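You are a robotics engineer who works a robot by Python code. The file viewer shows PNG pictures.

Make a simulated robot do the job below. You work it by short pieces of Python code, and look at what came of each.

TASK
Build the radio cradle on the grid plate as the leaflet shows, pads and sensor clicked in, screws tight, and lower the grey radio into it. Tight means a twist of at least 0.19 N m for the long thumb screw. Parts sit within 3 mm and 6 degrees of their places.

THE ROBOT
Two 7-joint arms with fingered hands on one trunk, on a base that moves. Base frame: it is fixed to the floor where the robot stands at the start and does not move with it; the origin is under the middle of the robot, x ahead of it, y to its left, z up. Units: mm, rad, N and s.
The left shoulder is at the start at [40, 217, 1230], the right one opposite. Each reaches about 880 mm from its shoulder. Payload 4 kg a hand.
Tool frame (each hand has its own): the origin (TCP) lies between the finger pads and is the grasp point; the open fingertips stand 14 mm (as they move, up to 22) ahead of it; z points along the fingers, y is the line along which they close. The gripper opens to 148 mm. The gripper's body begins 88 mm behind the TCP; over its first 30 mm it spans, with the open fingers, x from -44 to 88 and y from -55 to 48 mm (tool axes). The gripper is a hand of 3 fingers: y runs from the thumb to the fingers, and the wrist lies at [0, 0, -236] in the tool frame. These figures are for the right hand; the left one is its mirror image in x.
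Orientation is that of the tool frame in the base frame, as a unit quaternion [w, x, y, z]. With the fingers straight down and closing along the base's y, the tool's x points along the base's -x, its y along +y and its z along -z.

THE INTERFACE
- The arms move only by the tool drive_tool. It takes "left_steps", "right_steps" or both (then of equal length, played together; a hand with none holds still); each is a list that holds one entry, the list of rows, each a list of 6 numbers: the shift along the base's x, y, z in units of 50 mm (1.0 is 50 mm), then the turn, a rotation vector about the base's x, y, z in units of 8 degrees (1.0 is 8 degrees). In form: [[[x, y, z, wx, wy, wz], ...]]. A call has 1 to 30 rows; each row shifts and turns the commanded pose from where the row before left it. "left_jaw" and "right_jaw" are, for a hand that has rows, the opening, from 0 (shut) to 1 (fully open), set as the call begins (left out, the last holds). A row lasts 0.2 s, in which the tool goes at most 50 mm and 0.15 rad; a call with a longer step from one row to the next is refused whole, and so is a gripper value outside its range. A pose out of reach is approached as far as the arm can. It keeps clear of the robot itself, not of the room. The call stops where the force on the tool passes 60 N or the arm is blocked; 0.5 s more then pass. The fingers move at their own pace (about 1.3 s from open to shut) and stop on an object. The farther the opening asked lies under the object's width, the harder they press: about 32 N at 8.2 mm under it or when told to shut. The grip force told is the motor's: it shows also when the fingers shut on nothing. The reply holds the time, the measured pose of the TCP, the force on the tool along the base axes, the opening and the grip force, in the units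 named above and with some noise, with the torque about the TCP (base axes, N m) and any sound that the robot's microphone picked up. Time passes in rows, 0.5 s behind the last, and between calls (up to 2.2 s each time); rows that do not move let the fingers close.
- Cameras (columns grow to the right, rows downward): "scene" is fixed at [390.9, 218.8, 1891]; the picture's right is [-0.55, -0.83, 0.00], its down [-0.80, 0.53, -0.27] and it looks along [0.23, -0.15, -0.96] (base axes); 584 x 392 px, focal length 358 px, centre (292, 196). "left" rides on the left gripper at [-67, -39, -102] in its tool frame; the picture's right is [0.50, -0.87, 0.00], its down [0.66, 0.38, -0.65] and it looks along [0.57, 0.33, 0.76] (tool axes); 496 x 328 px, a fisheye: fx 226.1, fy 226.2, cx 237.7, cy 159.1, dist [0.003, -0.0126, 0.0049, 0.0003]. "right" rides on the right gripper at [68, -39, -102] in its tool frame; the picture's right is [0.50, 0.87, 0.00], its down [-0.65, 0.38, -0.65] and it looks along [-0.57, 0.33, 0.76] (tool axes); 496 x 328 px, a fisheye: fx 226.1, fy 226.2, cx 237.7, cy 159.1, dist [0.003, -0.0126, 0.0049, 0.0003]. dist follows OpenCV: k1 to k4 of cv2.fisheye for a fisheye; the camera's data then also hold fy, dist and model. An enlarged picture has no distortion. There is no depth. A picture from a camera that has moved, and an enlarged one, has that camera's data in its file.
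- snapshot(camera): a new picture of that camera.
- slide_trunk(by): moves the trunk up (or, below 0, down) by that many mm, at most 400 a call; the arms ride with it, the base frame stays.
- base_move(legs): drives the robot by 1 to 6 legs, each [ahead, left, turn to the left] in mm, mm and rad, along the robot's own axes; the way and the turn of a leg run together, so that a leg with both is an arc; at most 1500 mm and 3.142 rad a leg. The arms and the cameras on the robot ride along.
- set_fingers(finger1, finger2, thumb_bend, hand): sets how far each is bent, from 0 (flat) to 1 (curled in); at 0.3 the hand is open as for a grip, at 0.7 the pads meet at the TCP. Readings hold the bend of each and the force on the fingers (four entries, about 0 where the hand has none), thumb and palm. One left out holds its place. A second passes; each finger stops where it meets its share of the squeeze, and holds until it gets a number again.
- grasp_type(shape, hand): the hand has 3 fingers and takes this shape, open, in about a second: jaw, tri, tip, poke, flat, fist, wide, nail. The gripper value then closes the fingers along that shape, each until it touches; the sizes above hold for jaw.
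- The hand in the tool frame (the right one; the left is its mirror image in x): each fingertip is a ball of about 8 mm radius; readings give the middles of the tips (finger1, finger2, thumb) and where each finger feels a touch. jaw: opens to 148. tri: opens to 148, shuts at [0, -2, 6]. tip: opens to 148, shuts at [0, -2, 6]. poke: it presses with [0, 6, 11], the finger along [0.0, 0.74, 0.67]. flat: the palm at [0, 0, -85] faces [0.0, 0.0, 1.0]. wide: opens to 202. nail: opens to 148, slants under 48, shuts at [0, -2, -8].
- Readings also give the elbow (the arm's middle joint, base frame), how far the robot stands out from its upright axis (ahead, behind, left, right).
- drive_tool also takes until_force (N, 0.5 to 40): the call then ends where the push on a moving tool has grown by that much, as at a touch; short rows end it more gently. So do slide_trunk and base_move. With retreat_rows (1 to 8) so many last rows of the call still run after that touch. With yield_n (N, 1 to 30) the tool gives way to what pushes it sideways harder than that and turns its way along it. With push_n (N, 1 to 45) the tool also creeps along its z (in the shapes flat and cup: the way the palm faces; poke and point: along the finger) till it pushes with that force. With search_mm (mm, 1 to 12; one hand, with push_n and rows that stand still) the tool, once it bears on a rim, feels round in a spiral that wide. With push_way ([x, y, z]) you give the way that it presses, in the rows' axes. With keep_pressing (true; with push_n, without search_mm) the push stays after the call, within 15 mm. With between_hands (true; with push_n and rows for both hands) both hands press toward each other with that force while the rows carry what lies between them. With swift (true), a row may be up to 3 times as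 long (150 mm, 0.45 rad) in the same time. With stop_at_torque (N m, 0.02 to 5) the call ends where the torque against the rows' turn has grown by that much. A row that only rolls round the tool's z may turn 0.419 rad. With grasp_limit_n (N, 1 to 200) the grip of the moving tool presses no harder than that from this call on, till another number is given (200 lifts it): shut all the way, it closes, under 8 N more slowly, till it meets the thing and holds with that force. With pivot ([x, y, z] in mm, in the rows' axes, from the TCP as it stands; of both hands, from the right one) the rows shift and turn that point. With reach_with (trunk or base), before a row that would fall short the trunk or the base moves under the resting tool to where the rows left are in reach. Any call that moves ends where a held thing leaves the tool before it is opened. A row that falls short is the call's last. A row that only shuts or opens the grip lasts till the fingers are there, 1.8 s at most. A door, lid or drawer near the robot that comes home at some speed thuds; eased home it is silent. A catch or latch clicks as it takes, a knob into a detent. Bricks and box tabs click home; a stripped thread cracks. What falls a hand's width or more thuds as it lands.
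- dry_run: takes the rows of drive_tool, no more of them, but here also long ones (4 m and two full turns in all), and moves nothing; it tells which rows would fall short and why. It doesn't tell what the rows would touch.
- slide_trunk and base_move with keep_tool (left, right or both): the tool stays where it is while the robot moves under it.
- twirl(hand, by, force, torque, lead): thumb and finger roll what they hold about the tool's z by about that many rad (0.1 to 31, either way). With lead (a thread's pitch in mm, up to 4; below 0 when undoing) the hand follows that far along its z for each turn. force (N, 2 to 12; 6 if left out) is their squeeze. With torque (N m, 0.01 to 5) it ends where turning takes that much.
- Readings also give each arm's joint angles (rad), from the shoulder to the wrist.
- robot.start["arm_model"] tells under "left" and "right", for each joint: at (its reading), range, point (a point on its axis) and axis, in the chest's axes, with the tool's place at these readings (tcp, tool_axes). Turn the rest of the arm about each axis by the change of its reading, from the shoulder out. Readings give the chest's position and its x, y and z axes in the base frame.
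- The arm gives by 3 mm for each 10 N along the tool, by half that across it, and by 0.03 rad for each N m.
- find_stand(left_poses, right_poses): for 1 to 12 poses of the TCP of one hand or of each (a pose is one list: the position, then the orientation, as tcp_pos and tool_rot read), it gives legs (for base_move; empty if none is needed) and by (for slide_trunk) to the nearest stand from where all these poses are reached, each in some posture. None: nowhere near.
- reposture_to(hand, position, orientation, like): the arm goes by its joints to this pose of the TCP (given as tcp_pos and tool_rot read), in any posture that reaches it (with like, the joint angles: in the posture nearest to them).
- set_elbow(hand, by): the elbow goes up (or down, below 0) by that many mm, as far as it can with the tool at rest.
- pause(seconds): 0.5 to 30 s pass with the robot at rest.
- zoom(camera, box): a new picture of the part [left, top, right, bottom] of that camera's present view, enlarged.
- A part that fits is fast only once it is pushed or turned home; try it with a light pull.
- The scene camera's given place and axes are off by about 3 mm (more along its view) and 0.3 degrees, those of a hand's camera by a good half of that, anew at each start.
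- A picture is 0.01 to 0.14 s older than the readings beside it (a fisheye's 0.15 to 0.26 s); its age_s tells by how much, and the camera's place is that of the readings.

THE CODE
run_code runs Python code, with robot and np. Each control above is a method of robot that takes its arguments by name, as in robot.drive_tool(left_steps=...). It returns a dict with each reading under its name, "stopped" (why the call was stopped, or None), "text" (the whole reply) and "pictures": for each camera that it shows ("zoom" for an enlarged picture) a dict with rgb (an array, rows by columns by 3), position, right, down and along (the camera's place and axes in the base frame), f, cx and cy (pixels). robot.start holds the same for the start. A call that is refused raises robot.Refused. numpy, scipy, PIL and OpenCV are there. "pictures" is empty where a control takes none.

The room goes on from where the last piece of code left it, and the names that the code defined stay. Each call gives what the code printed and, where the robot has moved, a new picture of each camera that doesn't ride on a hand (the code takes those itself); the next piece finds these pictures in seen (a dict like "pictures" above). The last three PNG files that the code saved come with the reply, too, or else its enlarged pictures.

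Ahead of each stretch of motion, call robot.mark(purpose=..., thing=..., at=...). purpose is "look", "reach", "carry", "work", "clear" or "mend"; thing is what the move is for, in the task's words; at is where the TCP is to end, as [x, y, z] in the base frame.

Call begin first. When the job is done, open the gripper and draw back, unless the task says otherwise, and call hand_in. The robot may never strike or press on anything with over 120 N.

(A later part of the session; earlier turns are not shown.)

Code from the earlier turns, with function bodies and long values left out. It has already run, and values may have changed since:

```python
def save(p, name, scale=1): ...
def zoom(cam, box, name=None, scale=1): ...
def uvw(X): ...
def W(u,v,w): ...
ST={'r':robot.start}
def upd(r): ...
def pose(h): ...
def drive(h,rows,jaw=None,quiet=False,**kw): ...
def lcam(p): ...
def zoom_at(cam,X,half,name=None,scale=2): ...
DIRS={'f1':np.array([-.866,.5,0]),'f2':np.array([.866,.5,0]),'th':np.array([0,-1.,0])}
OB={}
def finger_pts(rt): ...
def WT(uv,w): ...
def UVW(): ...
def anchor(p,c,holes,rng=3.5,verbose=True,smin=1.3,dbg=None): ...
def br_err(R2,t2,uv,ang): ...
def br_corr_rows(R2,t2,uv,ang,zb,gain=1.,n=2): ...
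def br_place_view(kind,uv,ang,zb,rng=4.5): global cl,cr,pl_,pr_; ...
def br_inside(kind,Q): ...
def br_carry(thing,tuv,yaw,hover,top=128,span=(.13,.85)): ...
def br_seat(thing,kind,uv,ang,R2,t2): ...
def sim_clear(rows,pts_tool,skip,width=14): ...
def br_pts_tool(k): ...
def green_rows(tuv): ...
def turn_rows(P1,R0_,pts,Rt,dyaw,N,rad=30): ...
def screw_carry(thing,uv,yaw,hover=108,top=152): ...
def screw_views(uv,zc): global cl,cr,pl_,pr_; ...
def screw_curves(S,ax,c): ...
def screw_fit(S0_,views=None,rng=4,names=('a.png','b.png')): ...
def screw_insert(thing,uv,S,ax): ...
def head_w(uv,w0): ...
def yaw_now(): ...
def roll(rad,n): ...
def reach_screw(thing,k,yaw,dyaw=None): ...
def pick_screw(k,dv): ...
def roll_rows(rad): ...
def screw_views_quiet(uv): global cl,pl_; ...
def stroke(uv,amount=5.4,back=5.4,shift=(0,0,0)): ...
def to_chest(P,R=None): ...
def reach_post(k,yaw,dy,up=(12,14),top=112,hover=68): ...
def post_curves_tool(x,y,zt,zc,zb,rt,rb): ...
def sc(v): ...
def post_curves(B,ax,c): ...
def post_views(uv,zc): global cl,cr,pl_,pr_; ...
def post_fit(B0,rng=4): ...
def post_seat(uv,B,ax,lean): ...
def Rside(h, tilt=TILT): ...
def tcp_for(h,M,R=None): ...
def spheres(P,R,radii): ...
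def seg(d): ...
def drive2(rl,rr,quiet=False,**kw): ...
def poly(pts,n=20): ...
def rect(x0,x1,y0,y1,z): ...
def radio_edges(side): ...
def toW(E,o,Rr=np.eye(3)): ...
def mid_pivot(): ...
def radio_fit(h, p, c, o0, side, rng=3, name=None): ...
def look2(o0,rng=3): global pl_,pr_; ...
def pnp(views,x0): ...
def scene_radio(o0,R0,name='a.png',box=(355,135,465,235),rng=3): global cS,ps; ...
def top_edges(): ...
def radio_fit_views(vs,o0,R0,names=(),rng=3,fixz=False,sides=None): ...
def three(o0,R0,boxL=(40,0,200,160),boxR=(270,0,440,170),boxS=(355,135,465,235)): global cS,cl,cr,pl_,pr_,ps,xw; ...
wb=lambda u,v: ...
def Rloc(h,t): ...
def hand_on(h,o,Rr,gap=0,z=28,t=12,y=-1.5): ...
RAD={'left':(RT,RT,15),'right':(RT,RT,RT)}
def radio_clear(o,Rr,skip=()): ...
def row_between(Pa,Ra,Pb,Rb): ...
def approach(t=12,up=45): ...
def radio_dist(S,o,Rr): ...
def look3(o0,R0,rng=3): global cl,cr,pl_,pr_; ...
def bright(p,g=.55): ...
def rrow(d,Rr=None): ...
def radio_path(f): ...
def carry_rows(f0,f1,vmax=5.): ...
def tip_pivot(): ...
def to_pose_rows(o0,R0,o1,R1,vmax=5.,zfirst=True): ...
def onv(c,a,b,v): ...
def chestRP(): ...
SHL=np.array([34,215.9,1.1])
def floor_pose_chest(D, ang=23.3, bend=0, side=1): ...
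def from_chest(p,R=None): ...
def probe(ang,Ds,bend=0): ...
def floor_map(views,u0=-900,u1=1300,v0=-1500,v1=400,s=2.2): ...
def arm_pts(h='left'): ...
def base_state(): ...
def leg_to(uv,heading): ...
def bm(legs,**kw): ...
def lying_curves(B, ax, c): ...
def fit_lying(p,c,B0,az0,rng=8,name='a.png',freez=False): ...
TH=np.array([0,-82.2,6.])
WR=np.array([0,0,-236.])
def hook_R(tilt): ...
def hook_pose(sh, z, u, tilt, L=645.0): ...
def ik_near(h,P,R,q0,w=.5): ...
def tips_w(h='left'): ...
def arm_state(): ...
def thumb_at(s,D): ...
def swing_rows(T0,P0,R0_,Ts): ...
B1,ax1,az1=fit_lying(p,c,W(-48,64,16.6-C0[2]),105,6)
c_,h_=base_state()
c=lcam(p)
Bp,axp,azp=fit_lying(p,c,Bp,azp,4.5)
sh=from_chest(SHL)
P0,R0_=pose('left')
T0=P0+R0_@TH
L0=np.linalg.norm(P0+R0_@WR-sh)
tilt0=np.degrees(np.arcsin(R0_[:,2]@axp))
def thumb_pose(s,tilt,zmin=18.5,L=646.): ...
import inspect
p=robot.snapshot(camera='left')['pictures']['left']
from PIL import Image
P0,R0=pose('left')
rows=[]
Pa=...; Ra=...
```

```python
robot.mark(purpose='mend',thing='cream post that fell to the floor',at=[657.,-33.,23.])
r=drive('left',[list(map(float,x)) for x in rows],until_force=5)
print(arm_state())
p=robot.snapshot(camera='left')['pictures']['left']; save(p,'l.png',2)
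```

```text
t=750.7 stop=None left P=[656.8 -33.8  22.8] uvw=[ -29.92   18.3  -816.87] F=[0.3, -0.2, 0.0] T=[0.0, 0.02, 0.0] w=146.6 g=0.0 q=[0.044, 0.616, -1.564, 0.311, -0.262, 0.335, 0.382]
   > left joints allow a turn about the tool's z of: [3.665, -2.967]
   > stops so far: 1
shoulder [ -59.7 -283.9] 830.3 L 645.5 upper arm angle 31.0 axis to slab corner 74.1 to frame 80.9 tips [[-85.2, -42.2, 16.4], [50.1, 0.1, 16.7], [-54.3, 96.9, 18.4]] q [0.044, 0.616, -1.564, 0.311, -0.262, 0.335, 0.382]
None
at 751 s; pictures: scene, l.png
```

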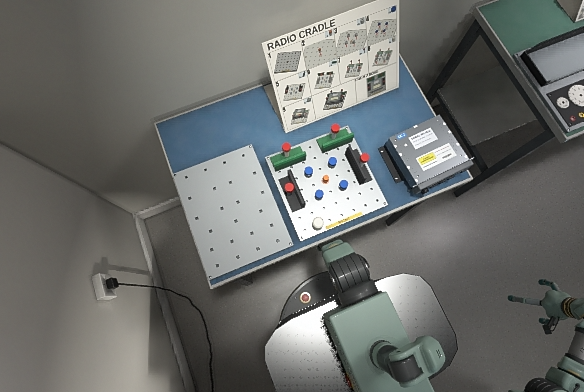

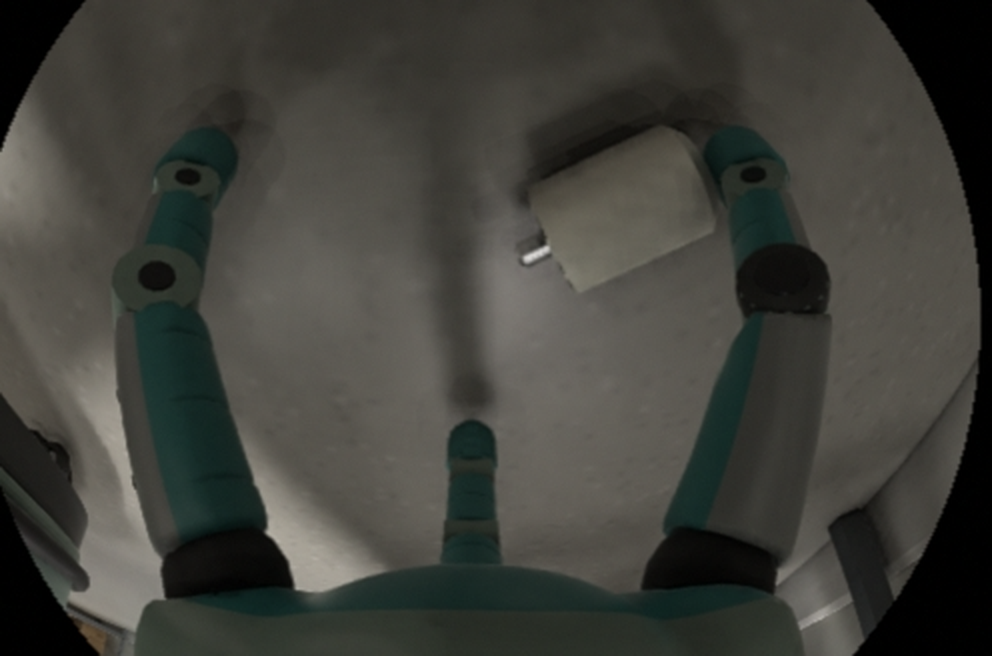

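```python
Bg=Bp-axp*24
p=zoom_at('left',Bg+axp*20,110)
Bp2,axp2,azp2=fit_lying(p,lcam(p),Bg,azp+3,rng=7)
P0,R0=pose('left')
print('post base in tool',R0.T@(Bp2-P0),'axis in tool',R0.T@axp2,'top',R0.T@(Bp2+axp2*45.6-P0))
print(ST['r']['text'])
```

```text
post base [-39.3  43.7] z 16.6 axis az 107.7 score 2.46
post base in tool [ -1.26 -26.91   6.71] axis in tool [-0.   -1.    0.02] top [ -1.45 -72.5    7.56]
clock: 750.7
left_tcp_pos: [656.8, -33.8, 22.8]
left_tool_rot: [-0.008, 0.746, -0.665, 0.005]
left_force: [0.3, -0.2, 0.0]
left_torque: [0.0, 0.02, 0.0]
left_width: 146.6
left_gripper_force: 0.0
left_shape: tip
left_bend: [0.3, 0.3, 0.31]
left_finger forces: [0.0, 0.0, 0.0, 0.0, 0.0, 0.0]
left_fingertips: [[-70.9, 41.2, 5.9], [70.9, 41.5, 5.1], [0.4, -82.2, 5.9]]
left_joint angles: [0.044, 0.616, -1.564, 0.311, -0.262, 0.335, 0.382]
left_elbow: [548.1, -1.3, 515.3]
right_tcp_pos: [-67.0, -468.1, 604.8]
right_tool_rot: [0.048, 0.76, 0.645, 0.06]
right_force: [0.2, -0.3, -0.6]
right_torque: [0.0, 0.0, -0.03]
right_width: 129.7
right_gripper_force: 0.0
right_shape: jaw
right_bend: [0.35, 0.35, 0.35]
right_finger forces: [0.0, 0.1, 0.0, 0.0, 0.0, 0.1]
right_fingertips: [[63.1, 36.4, 7.1], [-62.8, 36.3, 5.7], [0.6, -71.9, 5.4]]
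right_joint angles: [1.506, 0.3, -1.381, 0.988, -2.222, 1.963, 1.587]
right_elbow: [-205.0, -206.9, 817.0]
left joints allow a turn about the tool's z of: [3.665, -2.967]
trunk travel left (down, up): [0.0, 506.0]
robot x, y, heading: [160.5, 126.8, -1.755]
stands out: [706.0, 276.0, 609.0, 370.0]
chest position: [160.0, 126.5, 829.6]
chest axes: [[-0.1876, -0.9822, -0.0034], [0.9823, -0.1876, -0.0011], [0.0005, -0.0036, 1.0]]
stops so far: 1
at 751 s; pictures: a.png
```

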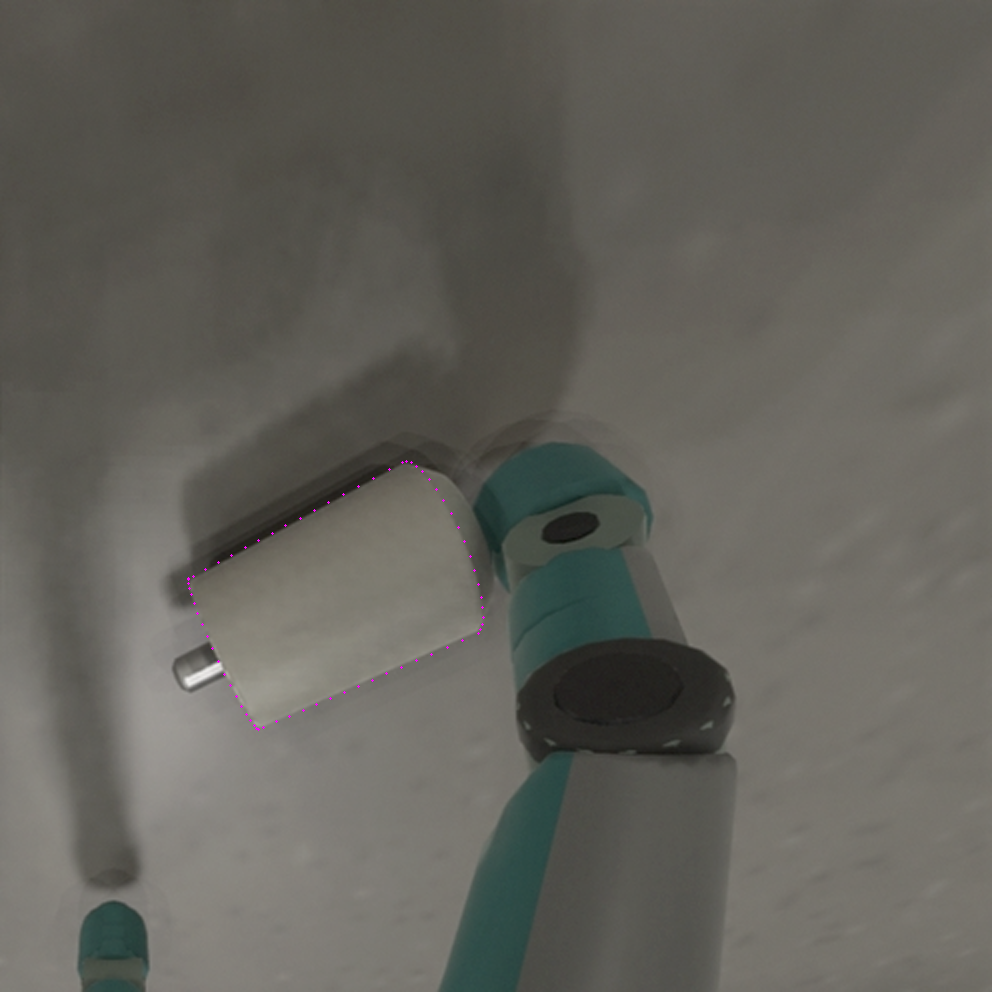

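```python
robot.mark(purpose='mend',thing='cream post that fell to the floor',at=[657.,-33.,23.])
r=upd(robot.set_fingers(hand='left',finger1=0.54,finger2=0.54,thumb_bend=0.49))
print(r['left_fingertips'],r['left_bend'],r['left_finger forces'],r['left_force'])
P0,R0=pose('left')
ty=r['left_fingertips'][2][1]
Bg=P0+R0@np.array([-1.3,ty+8+45.6+1.5,7]); Bg[2]=16.6
p=zoom_at('left',Bg+axp*20,110)
Bp3,axp3,azp3=fit_lying(p,lcam(p),Bg,azp2,rng=7)
print('post base in tool',R0.T@(Bp3-P0),'axis in tool',R0.T@axp3,'top',R0.T@(Bp3+axp3*45.6-P0))
```

```text
[[-48.1, 29.5, 12.6], [48.8, 27.8, 11.5], [-0.4, -68.5, 8.8]] [0.43, 0.43, 0.34] [0.1, 0.0, 0.1, 0.0, 0.2, 0.0] [0.7, 0.1, 0.4]
post base [-36.3  34. ] z 16.6 axis az 107.8 score 2.34
post base in tool [ -1.37 -16.69   6.51] axis in tool [-0.01 -1.    0.02] top [ -1.69 -62.28   7.35]
at 752 s; pictures: scene, a.png
```

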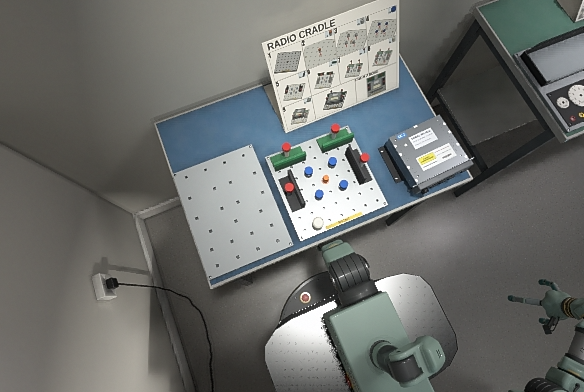

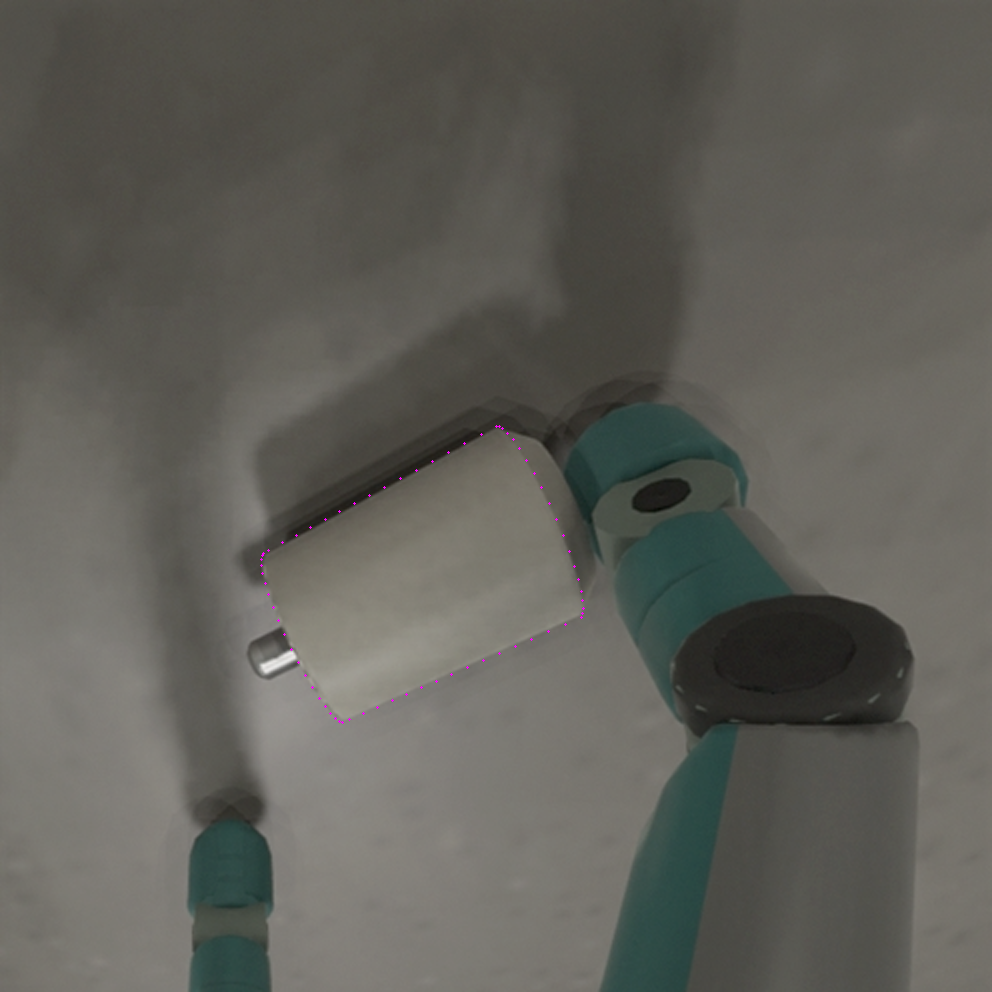

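```python
r=upd(robot.pause(seconds=0.5))
print(r['clock'],r['left_fingertips'],r['left_bend'],r['left_finger forces'],r['left_force'],r.get('left_touches'))
print([k for k in r.keys()])
p=robot.snapshot(camera='left')['pictures']['left']; save(p,'l.png',2)
```

```text
754.2 [[-33.6, 18.9, 6.2], [33.4, 18.7, 5.1], [0.1, -47.6, 5.6]] [0.53, 0.54, 0.49] [0.0, 0.1, 0.1, 0.0, 0.1, 0.0] [1.1, 0.0, -0.1] None
['stopped', 'text', 'clock', 'left_tcp_pos', 'left_tool_rot', 'left_force', 'left_mean force', 'left_torque', 'left_width', 'left_gripper_force', 'left_shape', 'left_bend', 'left_finger forces', 'left_fingertips', 'left_joint angles', 'left_elbow', 'right_tcp_pos', 'right_tool_rot', 'right_force', 'right_mean force', 'right_torque', 'right_width', 'right_gripper_force', 'right_shape', 'right_bend', 'right_finger forces', 'right_fingertips', 'right_joint angles', 'right_elbow', 'trunk travel left (down, up)', 'robot x, y, heading', 'stands out', 'chest position', 'chest axes', 'stops so far', 'pictures']
at 754 s; pictures: scene, l.png
```

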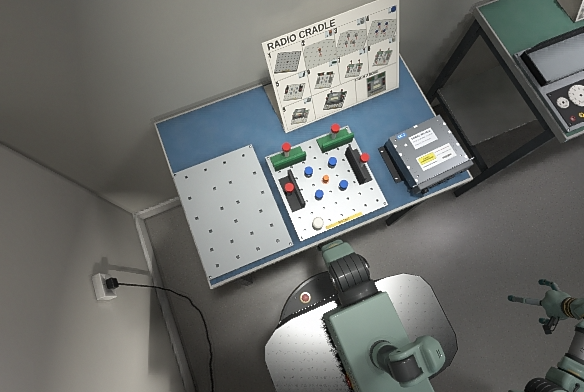

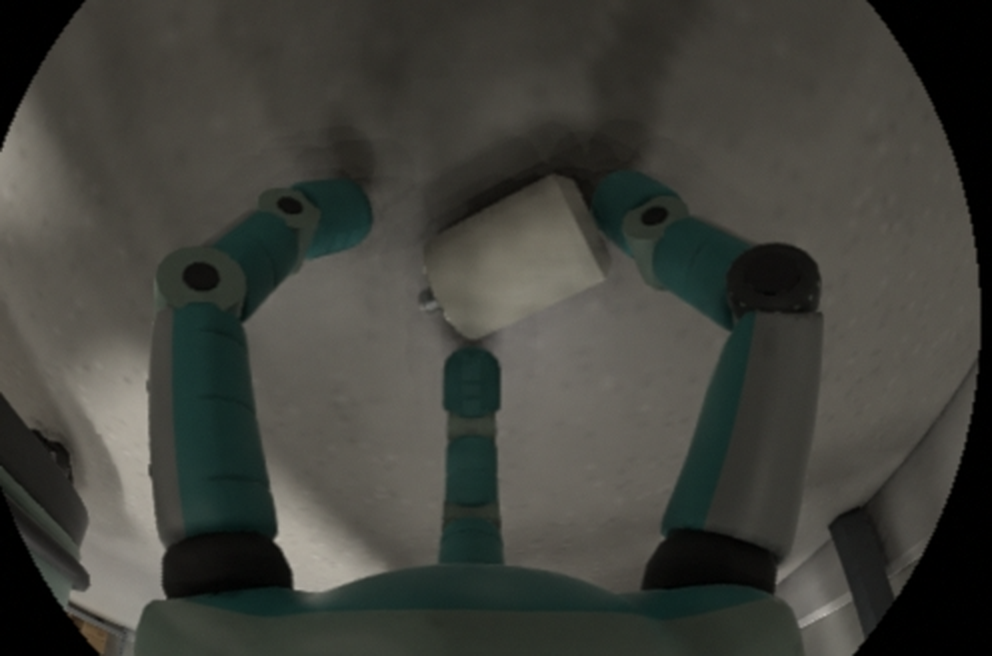

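```python
def post_floor(az):
    r=ST['r']; P0,R0=pose('left'); ty=r['left_fingertips'][2][1]
    Bg=P0+R0@np.array([-1.3,ty+8+45.6+1.5,7]); Bg[2]=16.6
    p=zoom_at('left',Bg+axp*20,100)
    B,ax,az=fit_lying(p,lcam(p),Bg,az,rng=7)
    print('post base in tool',R0.T@(B-P0),'axis in tool',R0.T@ax,'top',R0.T@(B+ax*45.6-P0)); return B,ax,az
Bp3,axp3,azp3=post_floor(azp3)
print(RAD); print(OB)
```

```text
post base [-29.1  12.9] z 16.6 axis az 108.7 score 2.34
post base in tool [-0.82  5.65  6.1 ] axis in tool [-0.02 -1.    0.02] top [ -1.86 -39.93   6.94]
{'left': (72.7, 72.7, 15), 'right': (72.7, 72.7, 72.7)}
{'sp1': [('c', 40, 40, 13, 33)], 'sp2': [('c', -40, 40, 13, 34)], 'sp3': [('c', 40, -40, 13, 34)], 'sp4': [('c', -40, -40, 13, 34)], 'scr1': [('c', 80, 120, 13, 78)], 'scr2': [('c', 120, 0, 13, 78)], 'blk1': [('b', -120, 0, -90, -56, 56, -16, 29.5, 11.5), ('b', -120, 0, -90, -56, 56, 18.5, 29.5, 59)], 'blk2': [('b', 120, 0, 90, -56, 56, -16, 29.5, 11.5), ('b', 120, 0, 90, -56, 56, 18.5, 29.5, 59)], 'grn1': [('b', -80, 120, 180, -52, 52, -14, 31.5, 11.5), ('b', -80, 120, 180, -52, 52, 23, 31.5, 52)], 'grn2': [('b', 80, 120, 180, -52, 52, -14, 31.5, 11.5), ('b', 80, 120, 180, -52, 52, 23, 31.5, 52)], 'sens': [('c', 0, 0, 9, 29)], 'scr3': [('c', -120, 0, 13, 78)], 'scr4': [('c', -80, 120, 13, 78)], 'post2': [('c', -80, -120, 16.6, 45)], 'stand': [('b', 300, -25, 0, -74, 74, -64, 64, 13.5)], 'plate': [('b', 0, 0, 0, -143, 143, -143, 143, 0)], 'table': [('b', 0, 50, 0, -437, 437, -222, 222, -18)], 'radio': [('b', np.float64(312.69324226829315), np.float64(-46.6225155742375), 3.2, -107, 107, -115, 83, 65)]}
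at 754 s; pictures: a.png
```

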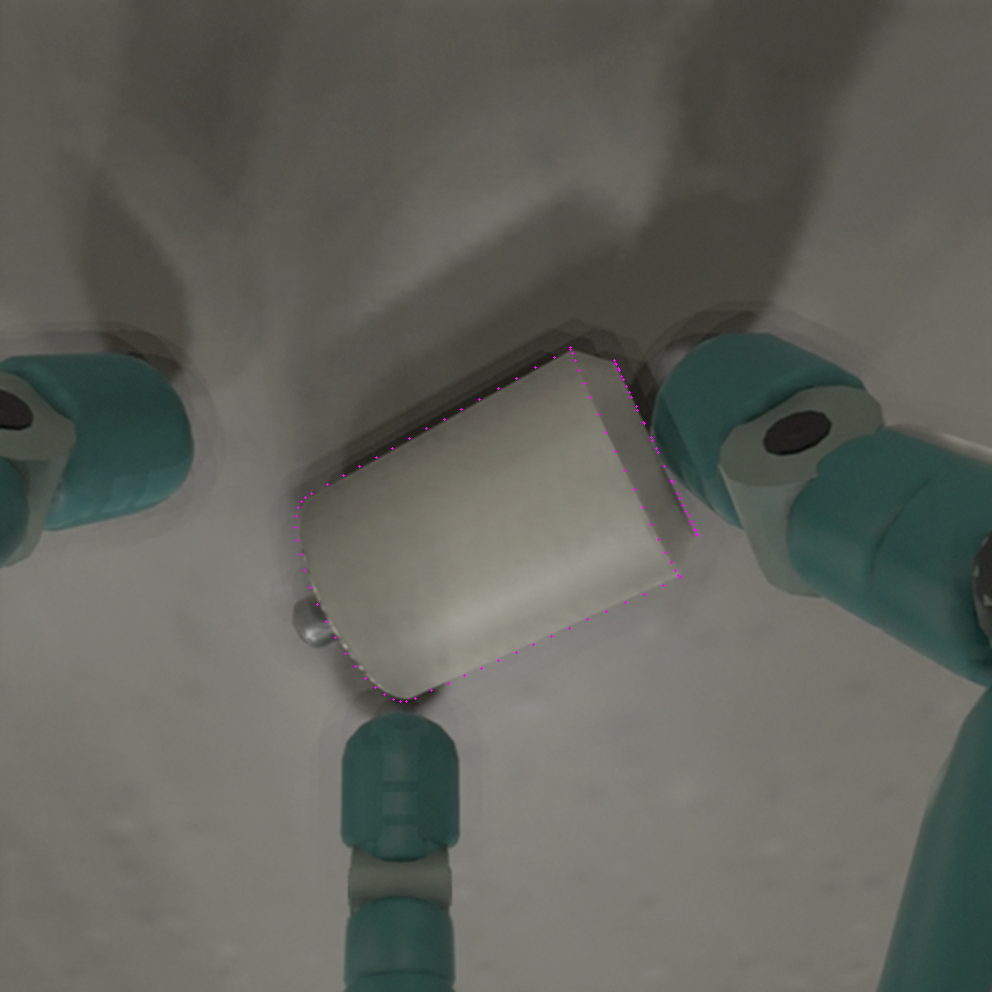

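```python
print(DIRS)
for rt in (28.4,):
    for r_,z,rad in finger_pts(rt): print(round(r_,1),round(z,1),rad,'y low',round(r_*.5+rad,1))
```

```text
{'f1': array([-0.87,  0.5 ,  0.  ]), 'f2': array([0.87, 0.5 , 0.  ]), 'th': array([ 0., -1.,  0.])}
29.9 5.0 9.5 y low 24.4
32.8 1.8 9.700000000000001 y low 26.1
35.7 -1.3 9.9 y low 27.7
38.6 -4.5 10.1 y low 29.4
41.4 -7.7 10.3 y low 31.0
44.3 -10.8 10.5 y low 32.7
44.3 -10.8 10.5 y low 32.7
46.7 -16.9 10.9 y low 34.2
49.1 -22.9 11.3 y low 35.8
51.4 -29.0 11.7 y low 37.4
53.8 -35.0 12.1 y low 39.0
56.2 -41.1 12.5 y low 40.6
56.2 -41.1 12.5 y low 40.6
53.1 -50.5 12.6 y low 39.2
50.1 -59.8 12.7 y low 37.7
47.1 -69.2 12.8 y low 36.3
44.0 -78.6 12.9 y low 34.9
41.0 -88.0 13.0 y low 33.5
at 754 s; pictures: none, as the robot has not moved
```

```python
r=upd(robot.set_fingers(hand='left',thumb_bend=0.685))
print(r['left_fingertips'],r['left_bend'],r['left_finger forces'],r['left_force'])
r=upd(robot.pause(seconds=1.2))
print(r['left_fingertips'],r['left_bend'],r['left_finger forces'],r['left_force'])
Bp3,axp3,azp3=post_floor(azp3)
```

```text
[[-33.6, 18.9, 6.2], [33.4, 18.7, 5.1], [0.1, -26.6, 9.0]] [0.54, 0.54, 0.63] [0.0, 0.0, 0.0, 0.0, 0.1, 0.1] [1.4, 0.7, 0.0]
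[[-33.6, 18.9, 6.2], [33.4, 18.7, 5.1], [0.1, -12.1, 5.1]] [0.54, 0.54, 0.68] [0.1, 0.0, 0.1, 0.0, 0.2, 0.0] [-0.1, -0.5, 0.1]
post base [-17.2 -19.9] z 16.6 axis az 110.3 score 2.09
post base in tool [ 0.67 40.49  5.45] axis in tool [-0.05 -1.    0.02] top [-1.67 -5.05  6.29]
at 757 s; pictures: scene, a.png
```

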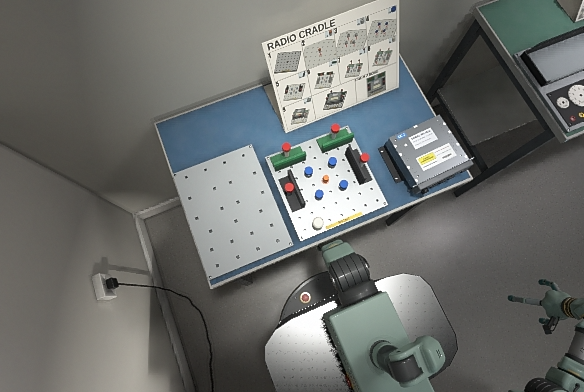

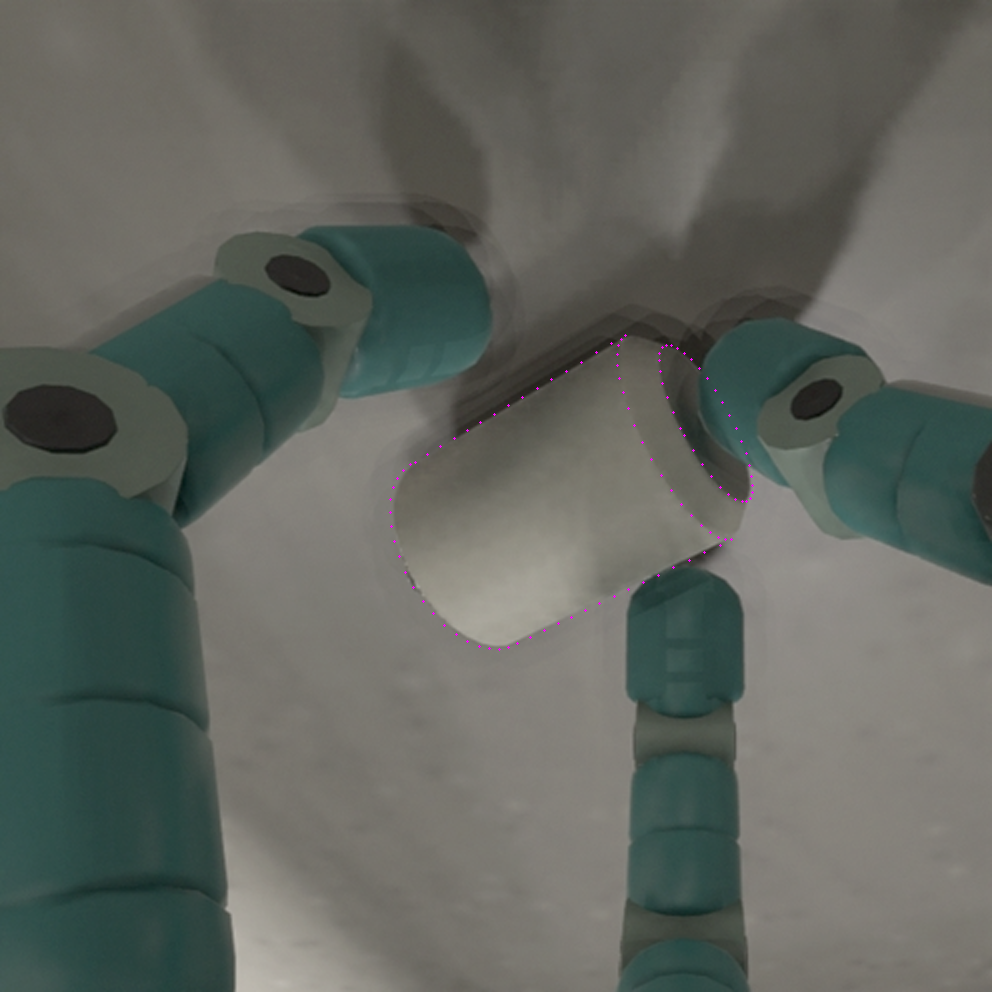

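```python
r=upd(robot.set_fingers(hand='left',finger1=0.64,finger2=0.64))
print(r['left_fingertips'],r['left_bend'],r['left_finger forces'],r['left_force'])
r=upd(robot.pause(seconds=0.8))
print(r['left_fingertips'],r['left_bend'],r['left_finger forces'],r['left_force'])
print([l for l in r['text'].split('\n') if 'touch' in l or 'feel' in l])
Bp3,axp3,azp3=post_floor(azp3)
```

```text
[[-23.1, 11.4, 7.5], [22.8, 13.2, 7.3], [0.1, -12.1, 5.1]] [0.6, 0.6, 0.68] [1.9, 1.9, 0.0, 0.0, 0.8, 0.1] [-0.3, 0.7, 0.3]
[[-22.4, 13.3, 7.6], [22.9, 11.7, 6.0], [0.1, -12.1, 5.1]] [0.6, 0.6, 0.67] [2.6, 2.6, 0.0, 0.0, 0.8, 0.0] [0.1, 0.3, 0.3]
['left_touch: [[-15.7, 12.1, 7.5], [16.0, 12.5, 8.1], [-0.4, -6.0, 6.4]]']
post base [-18.5 -19.2] z 16.6 axis az 110.6 score 2.03
post base in tool [-0.47 39.4   5.57] axis in tool [-0.06 -1.    0.02] top [-3.01 -6.12  6.41]
at 759 s; pictures: scene, a.png
```

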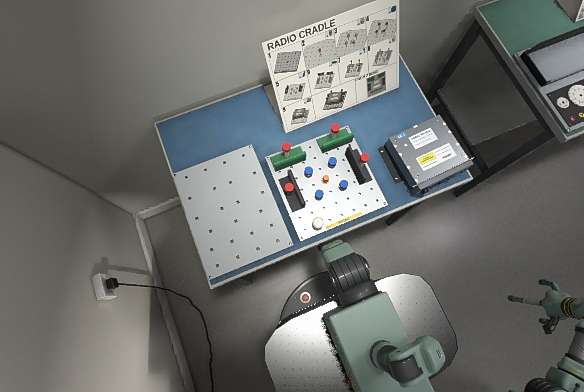

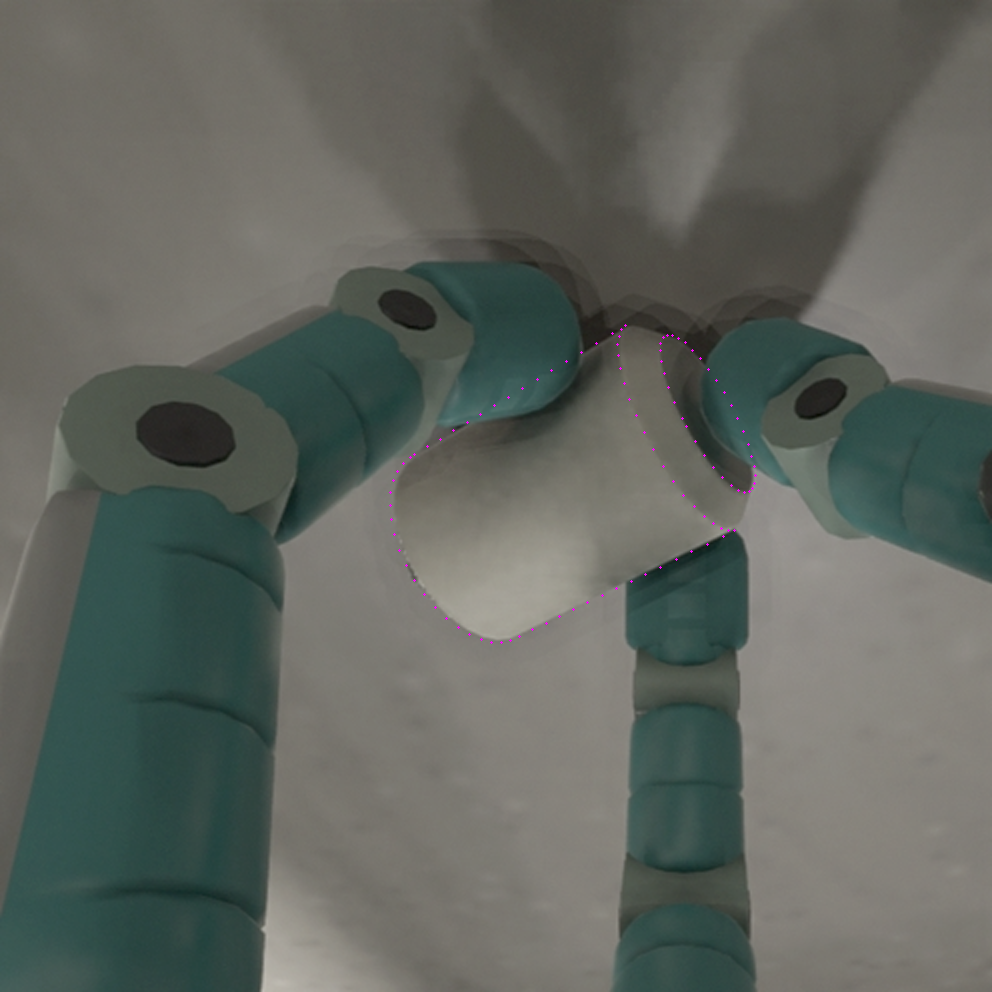

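```python
robot.mark(purpose='mend',thing='cream post, back from the floor',at=[490.,0.,35.])
r=upd(robot.slide_trunk(by=12))
print(r['stopped'],r['left_tcp_pos'],r['left_force'],r['left_finger forces'],r['left_touch']); arm_state()
```

```text
None [656.8, -32.3, 34.6] [0.4, 1.1, 0.8] [2.5, 2.5, 0.0, 0.0, 0.8, 0.1] [[-16.0, 11.7, 7.3], [15.8, 12.4, 7.6], [-0.7, -4.7, 5.8]]
shoulder [ -58.  -283.1] 842.5 L 645.1 upper arm angle 30.2 axis to slab corner 68.5 to frame 76.0 tips [[-48.8, -1.2, 26.8], [-4.8, 12.8, 26.9], [-34.9, 29.7, 29.7]] q [0.038, 0.614, -1.548, 0.311, -0.276, 0.335, 0.382]
at 760 s; pictures: scene
```

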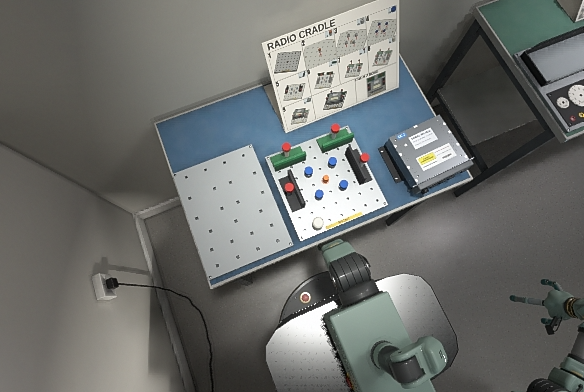

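```python
c,h=base_state()
r=bm([leg_to((c[0],-660),h)])
print(r['left_finger forces'],r['left_touch']); arm_state()
if r['stopped'] is None and base_state()[0][1]<-650:
    r=upd(robot.slide_trunk(by=250))
    print(r['stopped'],r['left_tcp_pos'],r['left_force'],r['left_finger forces'],r['left_touch']); arm_state()
    print('elbow',uvw(np.array(r['left_elbow'])), r['trunk travel left (down, up)'])
p=robot.snapshot(camera='left')['pictures']['left']; save(p,'l.png',2)
```

```text
t 761.5 None base uv [ -94.71 -661.14] heading -89.82 shoulder [ -59.45 -445.65    2.64] out [706.0, 276.0, 577.0, 370.0] []
[2.5, 2.3, 0.0, 0.0, 0.7, 0.0] [[-15.9, 11.0, 7.1], [15.3, 13.4, 8.6], [0.2, -5.1, 5.5]]
shoulder [ -59.4 -445.6] 842.3 L 645.5 upper arm angle 30.8 axis to slab corner 207.3 to frame 214.3 tips [[-50.6, -161.8, 27.2], [-6.7, -147.6, 27.3], [-36.9, -130.8, 30.1]] q [0.04, 0.621, -1.552, 0.325, -0.276, 0.326, 0.387]
the arm was blocked (right forearm on something outside, ahead, 1.03 m up); the commanded pose is now the measured one [501.0, 0.6, 204.1] [0.3, 0.9, -0.9] [2.4, 2.4, 0.0, 0.0, 0.7, 0.1] [[-15.8, 12.1, 6.9], [16.0, 13.4, 7.8], [0.5, -5.1, 6.5]]
shoulder [ -58.4 -442.4] 1003.6 L 637.7 upper arm angle 36.2 axis to slab corner 91.2 to frame 93.4 tips [[-51.6, -160.5, 196.3], [-7.6, -146.3, 196.3], [-37.8, -129.6, 199.2]] q [0.051, 0.717, -1.599, 0.534, -0.251, 0.195, 0.475]
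elbow [ -39.13 -227.18 -130.67] [-175.0, 330.0]
at 764 s; pictures: scene, l.png
```

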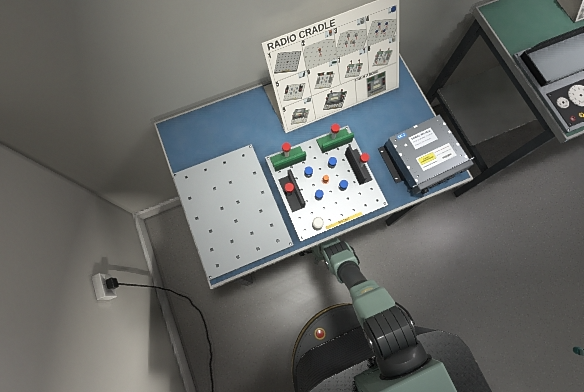

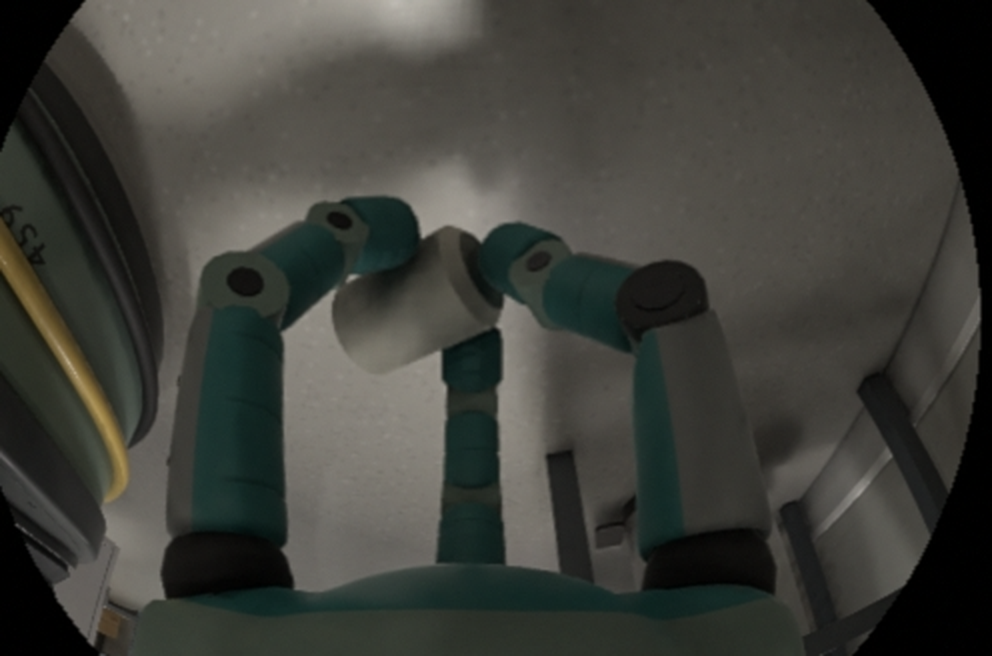

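```python
print(ST['r']['text'])
p=robot.snapshot(camera='right')['pictures']['right']; save(bright(p,.7),'r.png',2); pR_block=p
print('cam',uvw(np.array(p['position'])),'along',np.array(p['along'])@UVW().T)
print('elbow',uvw(np.array(ST['r']['right_elbow'])),'tcp',uvw(pose('right')[0]),'wrist',uvw(pose('right')[0]+pose('right')[1]@WR))
```

```text
clock: 764.2
left_tcp_pos: [501.0, 0.6, 204.1]
left_tool_rot: [-0.007, 0.747, -0.664, 0.005]
left_force: [0.3, 0.9, -0.9]
left_torque: [0.02, -0.02, -0.02]
left_width: 18.0
left_gripper_force: 3.0
left_shape: fingers
left_bend: [0.6, 0.6, 0.67]
left_finger forces: [2.4, 2.4, 0.0, 0.0, 0.7, 0.1]
left_fingertips: [[-22.4, 13.3, 7.6], [23.8, 13.1, 7.5], [0.1, -12.1, 5.1]]
left_touch: [[-15.8, 12.1, 6.9], [16.0, 13.4, 7.8], [0.5, -5.1, 6.5]]
left_joint angles: [0.051, 0.717, -1.599, 0.534, -0.251, 0.195, 0.475]
left_elbow: [417.5, 21.7, 709.0]
right_tcp_pos: [-220.0, -438.0, 783.5]
right_tool_rot: [0.046, 0.757, 0.649, 0.061]
right_force: [0.2, 0.1, -0.3]
right_torque: [0.03, -0.02, 0.01]
right_width: 129.6
right_gripper_force: 0.1
right_shape: jaw
right_bend: [0.35, 0.35, 0.35]
right_finger forces: [0.1, 0.1, 0.0, 0.1, 0.0, 0.1]
right_fingertips: [[63.1, 36.4, 7.1], [-62.8, 36.3, 5.7], [0.6, -71.9, 5.4]]
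right_joint angles: [1.518, 0.302, -1.382, 0.998, -2.22, 1.977, 1.585]
right_elbow: [-365.3, -177.9, 993.1]
the right forearm leant on something, up to 30 N
trunk travel left (down, up): [-175.0, 330.0]
robot x, y, heading: [2.0, 158.3, -1.757]
stands out: [705.0, 276.0, 577.0, 369.0]
chest position: [3.7, 154.2, 1003.3]
chest axes: [[-0.1827, -0.9832, -0.0044], [0.9832, -0.1827, -0.0032], [0.0023, -0.0049, 1.0]]
stops so far: 2
stopped: the arm was blocked (right forearm on something outside, ahead, 1.03 m up); the commanded pose is now the measured one
cam [ 469.67 -822.75   40.43] along [ 0.53  0.46 -0.72]
elbow [ 305.   -958.06  153.43] tcp [ 532.91 -766.16  -56.17] wrist [ 541.91 -800.97  177.08]
at 764 s; pictures: r.png
```

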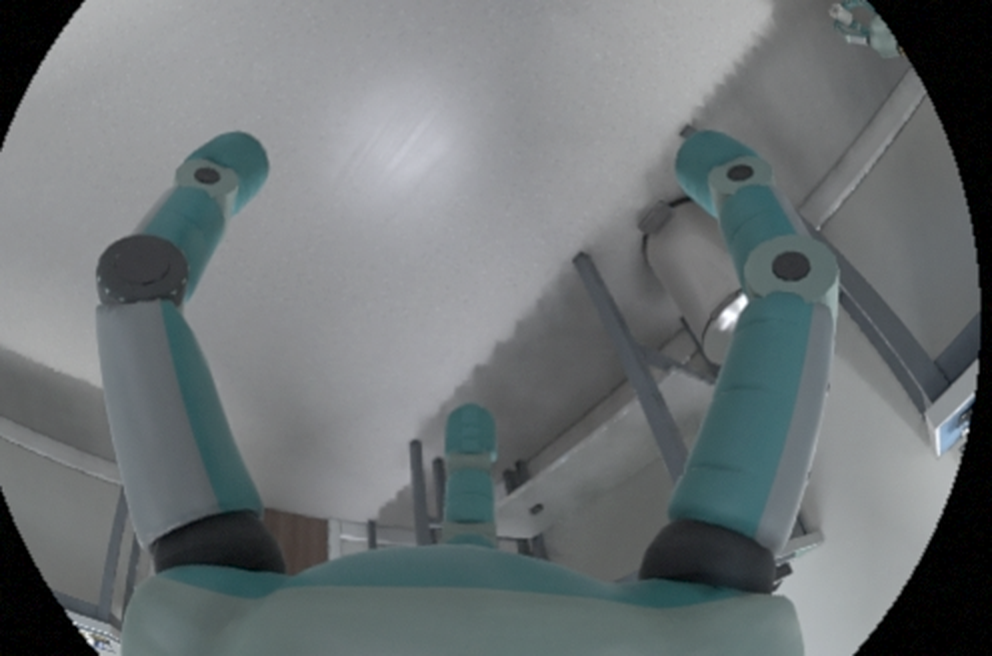

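```python
X=W(340,-1010,190)
found=[]
def chk(name,p):
    try:
        d=X-np.array(p['position']); a=np.degrees(np.arccos(d@np.array(p['along'])/np.linalg.norm(d)))
        found.append((round(a,1),name,p['rgb'].shape,np.round(uvw(np.array(p['position']))).tolist(),round(p['f'])))
    except Exception as e: pass
for k,v in list(globals().items()):
    if isinstance(v,dict):
        if 'rgb' in v: chk(k,v)
        else:
            for k2,v2 in v.items():
                if isinstance(v2,dict) and 'rgb' in v2: chk(f'{k}[{k2!r}]',v2)
                if k2=='pictures' and isinstance(v2,dict):
                    for k3,v3 in v2.items(): chk(f'{k}[pictures][{k3}]',v3)
    elif isinstance(v,(list,tuple)):
        for i,v2 in enumerate(v[:50]):
            if isinstance(v2,dict) and 'rgb' in v2: chk(f'{k}[{i}]',v2)
for k3,v3 in robot.start.get('pictures',{}).items(): chk('start '+k3,v3)
for f in sorted(found)[:15]: print(f)
import os,glob
print([(f,round(os.path.getmtime(f))) for f in glob.glob('*.png')])
```

```text
(np.float64(55.9), 'S0', (392, 584, 3), [-228.0, -291.0, 1051.0], 358)
(np.float64(55.9), "SC['p1']", (392, 584, 3), [-228.0, -291.0, 1051.0], 2088)
(np.float64(55.9), "SC['p2']", (392, 584, 3), [-228.0, -291.0, 1051.0], 2088)
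(np.float64(55.9), "SC['p3']", (392, 584, 3), [-228.0, -291.0, 1051.0], 2088)
(np.float64(55.9), "SC['r']", (392, 584, 3), [-228.0, -291.0, 1051.0], 1523)
(np.float64(55.9), "SC['t1']", (392, 584, 3), [-228.0, -291.0, 1051.0], 2088)
(np.float64(55.9), "SC['t2']", (392, 584, 3), [-228.0, -291.0, 1051.0], 2088)
(np.float64(55.9), "SC['t3']", (392, 584, 3), [-228.0, -291.0, 1051.0], 2088)
(np.float64(55.9), 'SZp', (392, 584, 3), [-228.0, -291.0, 1051.0], 1038)
(np.float64(55.9), 'SZr', (392, 584, 3), [-228.0, -291.0, 1051.0], 1475)
(np.float64(55.9), 'SZt', (392, 584, 3), [-228.0, -291.0, 1051.0], 934)
(np.float64(55.9), 'old[0]', (392, 584, 3), [-228.0, -291.0, 1051.0], 1402)
(np.float64(55.9), 'p1', (392, 584, 3), [-228.0, -291.0, 1051.0], 870)
(np.float64(55.9), 'p2', (392, 584, 3), [-228.0, -291.0, 1051.0], 1001)
(np.float64(55.9), 'pb', (392, 584, 3), [-228.0, -291.0, 1051.0], 1649)
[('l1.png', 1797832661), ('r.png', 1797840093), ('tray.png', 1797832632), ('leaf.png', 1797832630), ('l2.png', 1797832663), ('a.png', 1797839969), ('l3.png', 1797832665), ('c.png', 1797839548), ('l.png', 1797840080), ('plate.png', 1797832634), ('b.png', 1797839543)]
at 764 s; pictures: none, as the robot has not moved
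```

```python
r=upd(robot.pause(seconds=0.5))
print([l for l in r['text'].split('\n') if 'leant' in l or 'heard' in l or 'sound' in l or 'stopped' in l], r['right_joint angles'],r['right_elbow'],r['chest position'],r['right_mean force'])
print(r['left_finger forces'],r['left_touch'])
pz=zoom('left',[0,208,120,328]); save(bright(pz,.6),'a.png',1)
pz=zoom('right',[0,208,120,328]); save(bright(pz,.7),'b.png',1)
```

```text
['the right forearm leant on something, up to 12 N'] [1.518, 0.302, -1.382, 1.0, -2.22, 1.977, 1.585] [-365.3, -177.9, 993.1] [3.8, 154.2, 1003.3] [0.06, 0.1, 0.09]
[2.4, 2.4, 0.1, 0.1, 0.7, 0.0] [[-15.5, 12.3, 7.8], [15.9, 12.7, 7.4], [0.1, -5.2, 5.8]]
at 765 s; pictures: scene, a.png, b.png
```

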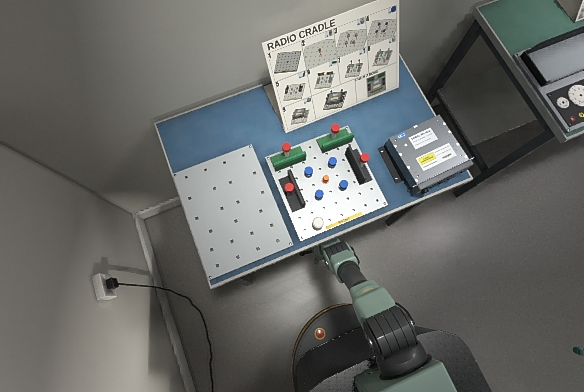

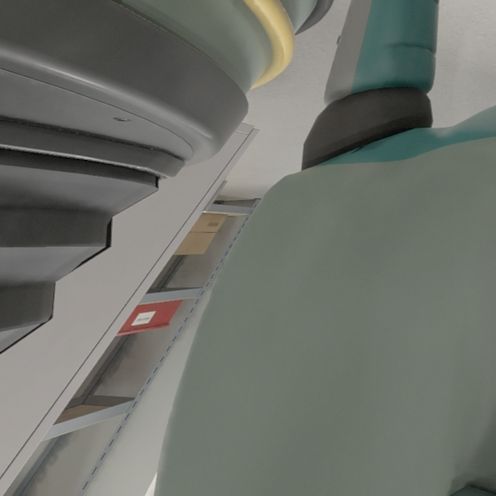

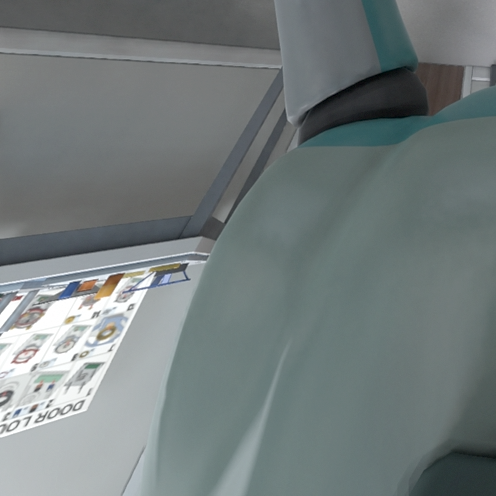

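```python
robot.mark(purpose='mend',thing='right forearm off what it touched',at=[501.,0.,179.])
r=upd(robot.slide_trunk(by=-25))
def notes(r): return [l for l in r['text'].split('\n') if any(k in l for k in('leant','heard','sound','stopped','bump','click','thud'))]
print(notes(r), r['right_joint angles'],uvw(np.array(r['right_elbow'])),r['chest position'])
print(r['left_finger forces'],r['left_touch']); arm_state()
```

```text
['the right forearm leant on something, up to 13 N'] [1.518, 0.297, -1.381, 0.991, -2.224, 1.979, 1.583] [ 305.8  -955.87  127.83] [1.5, 154.4, 978.9]
[2.4, 2.4, 0.0, 0.0, 0.7, 0.0] [[-16.2, 12.4, 6.8], [16.2, 13.1, 8.2], [0.5, -4.6, 5.9]]
shoulder [ -58.  -444.7] 979.6 L 637.8 upper arm angle 36.1 axis to slab corner 107.4 to frame 109.7 tips [[-51.0, -161.9, 172.2], [-7.0, -147.7, 172.4], [-37.2, -131.0, 175.2]] q [0.051, 0.709, -1.6, 0.51, -0.239, 0.211, 0.456]
at 766 s; pictures: scene
```

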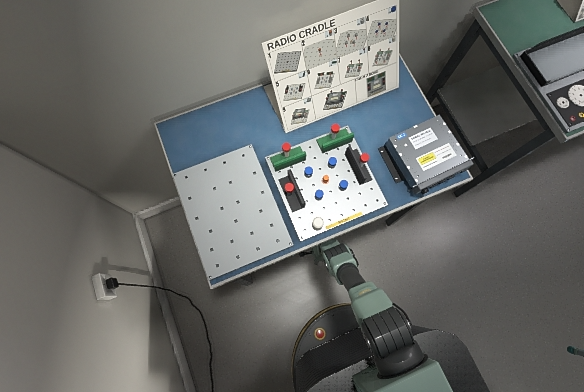

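```python
robot.mark(purpose='mend',thing='cream post, back from the floor',at=WT((-190,-200),-660).tolist())
c,h=base_state()
r=bm([[0.,0.,float(np.radians(14))]])
print(notes(r),uvw(np.array(r['right_elbow'])),r['left_finger forces'])
if r['stopped'] is None and not notes(r):
    r=bm([leg_to((60,-655),np.radians(-55))])
    print(notes(r),'R elbow',uvw(np.array(r['right_elbow'])),'R tcp',uvw(pose('right')[0]),'L elbow',uvw(np.array(r['left_elbow'])),r['left_finger forces']); arm_state()
p=robot.snapshot(camera='left')['pictures']['left']; save(bright(p,.7),'l.png',2)
p=robot.snapshot(camera='right')['pictures']['right']; save(bright(p,.7),'r.png',2)
```

```text
t 767.2 None base uv [ -93.42 -664.66] heading -75.49 shoulder [-112.18 -442.72  141.9 ] out [705.0, 276.0, 577.0, 369.0] []
[] [ 366.13 -849.83  128.33] [2.4, 2.5, 0.0, 0.1, 0.7, 0.1]
t 769.3 None base uv [  59.04 -653.6 ] heading -54.69 shoulder [ -37.09 -453.63  140.64] out [704.0, 276.0, 577.0, 369.0] []
[] R elbow [ 553.17 -667.34  127.03] R tcp [ 631.75 -382.32  -79.37] L elbow [-147.25 -272.25 -154.47] [2.4, 2.4, 0.0, 0.1, 0.7, 0.0]
shoulder [ -37.1 -453.6] 980.3 L 638.2 upper arm angle 31.6 axis to slab corner 139.2 to frame 145.6 tips [[-191.0, -216.9, 172.8], [-163.1, -180.1, 172.9], [-197.5, -183.6, 175.7]] q [0.051, 0.707, -1.6, 0.51, -0.239, 0.211, 0.456]
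at 769 s; pictures: scene, l.png, r.png
```

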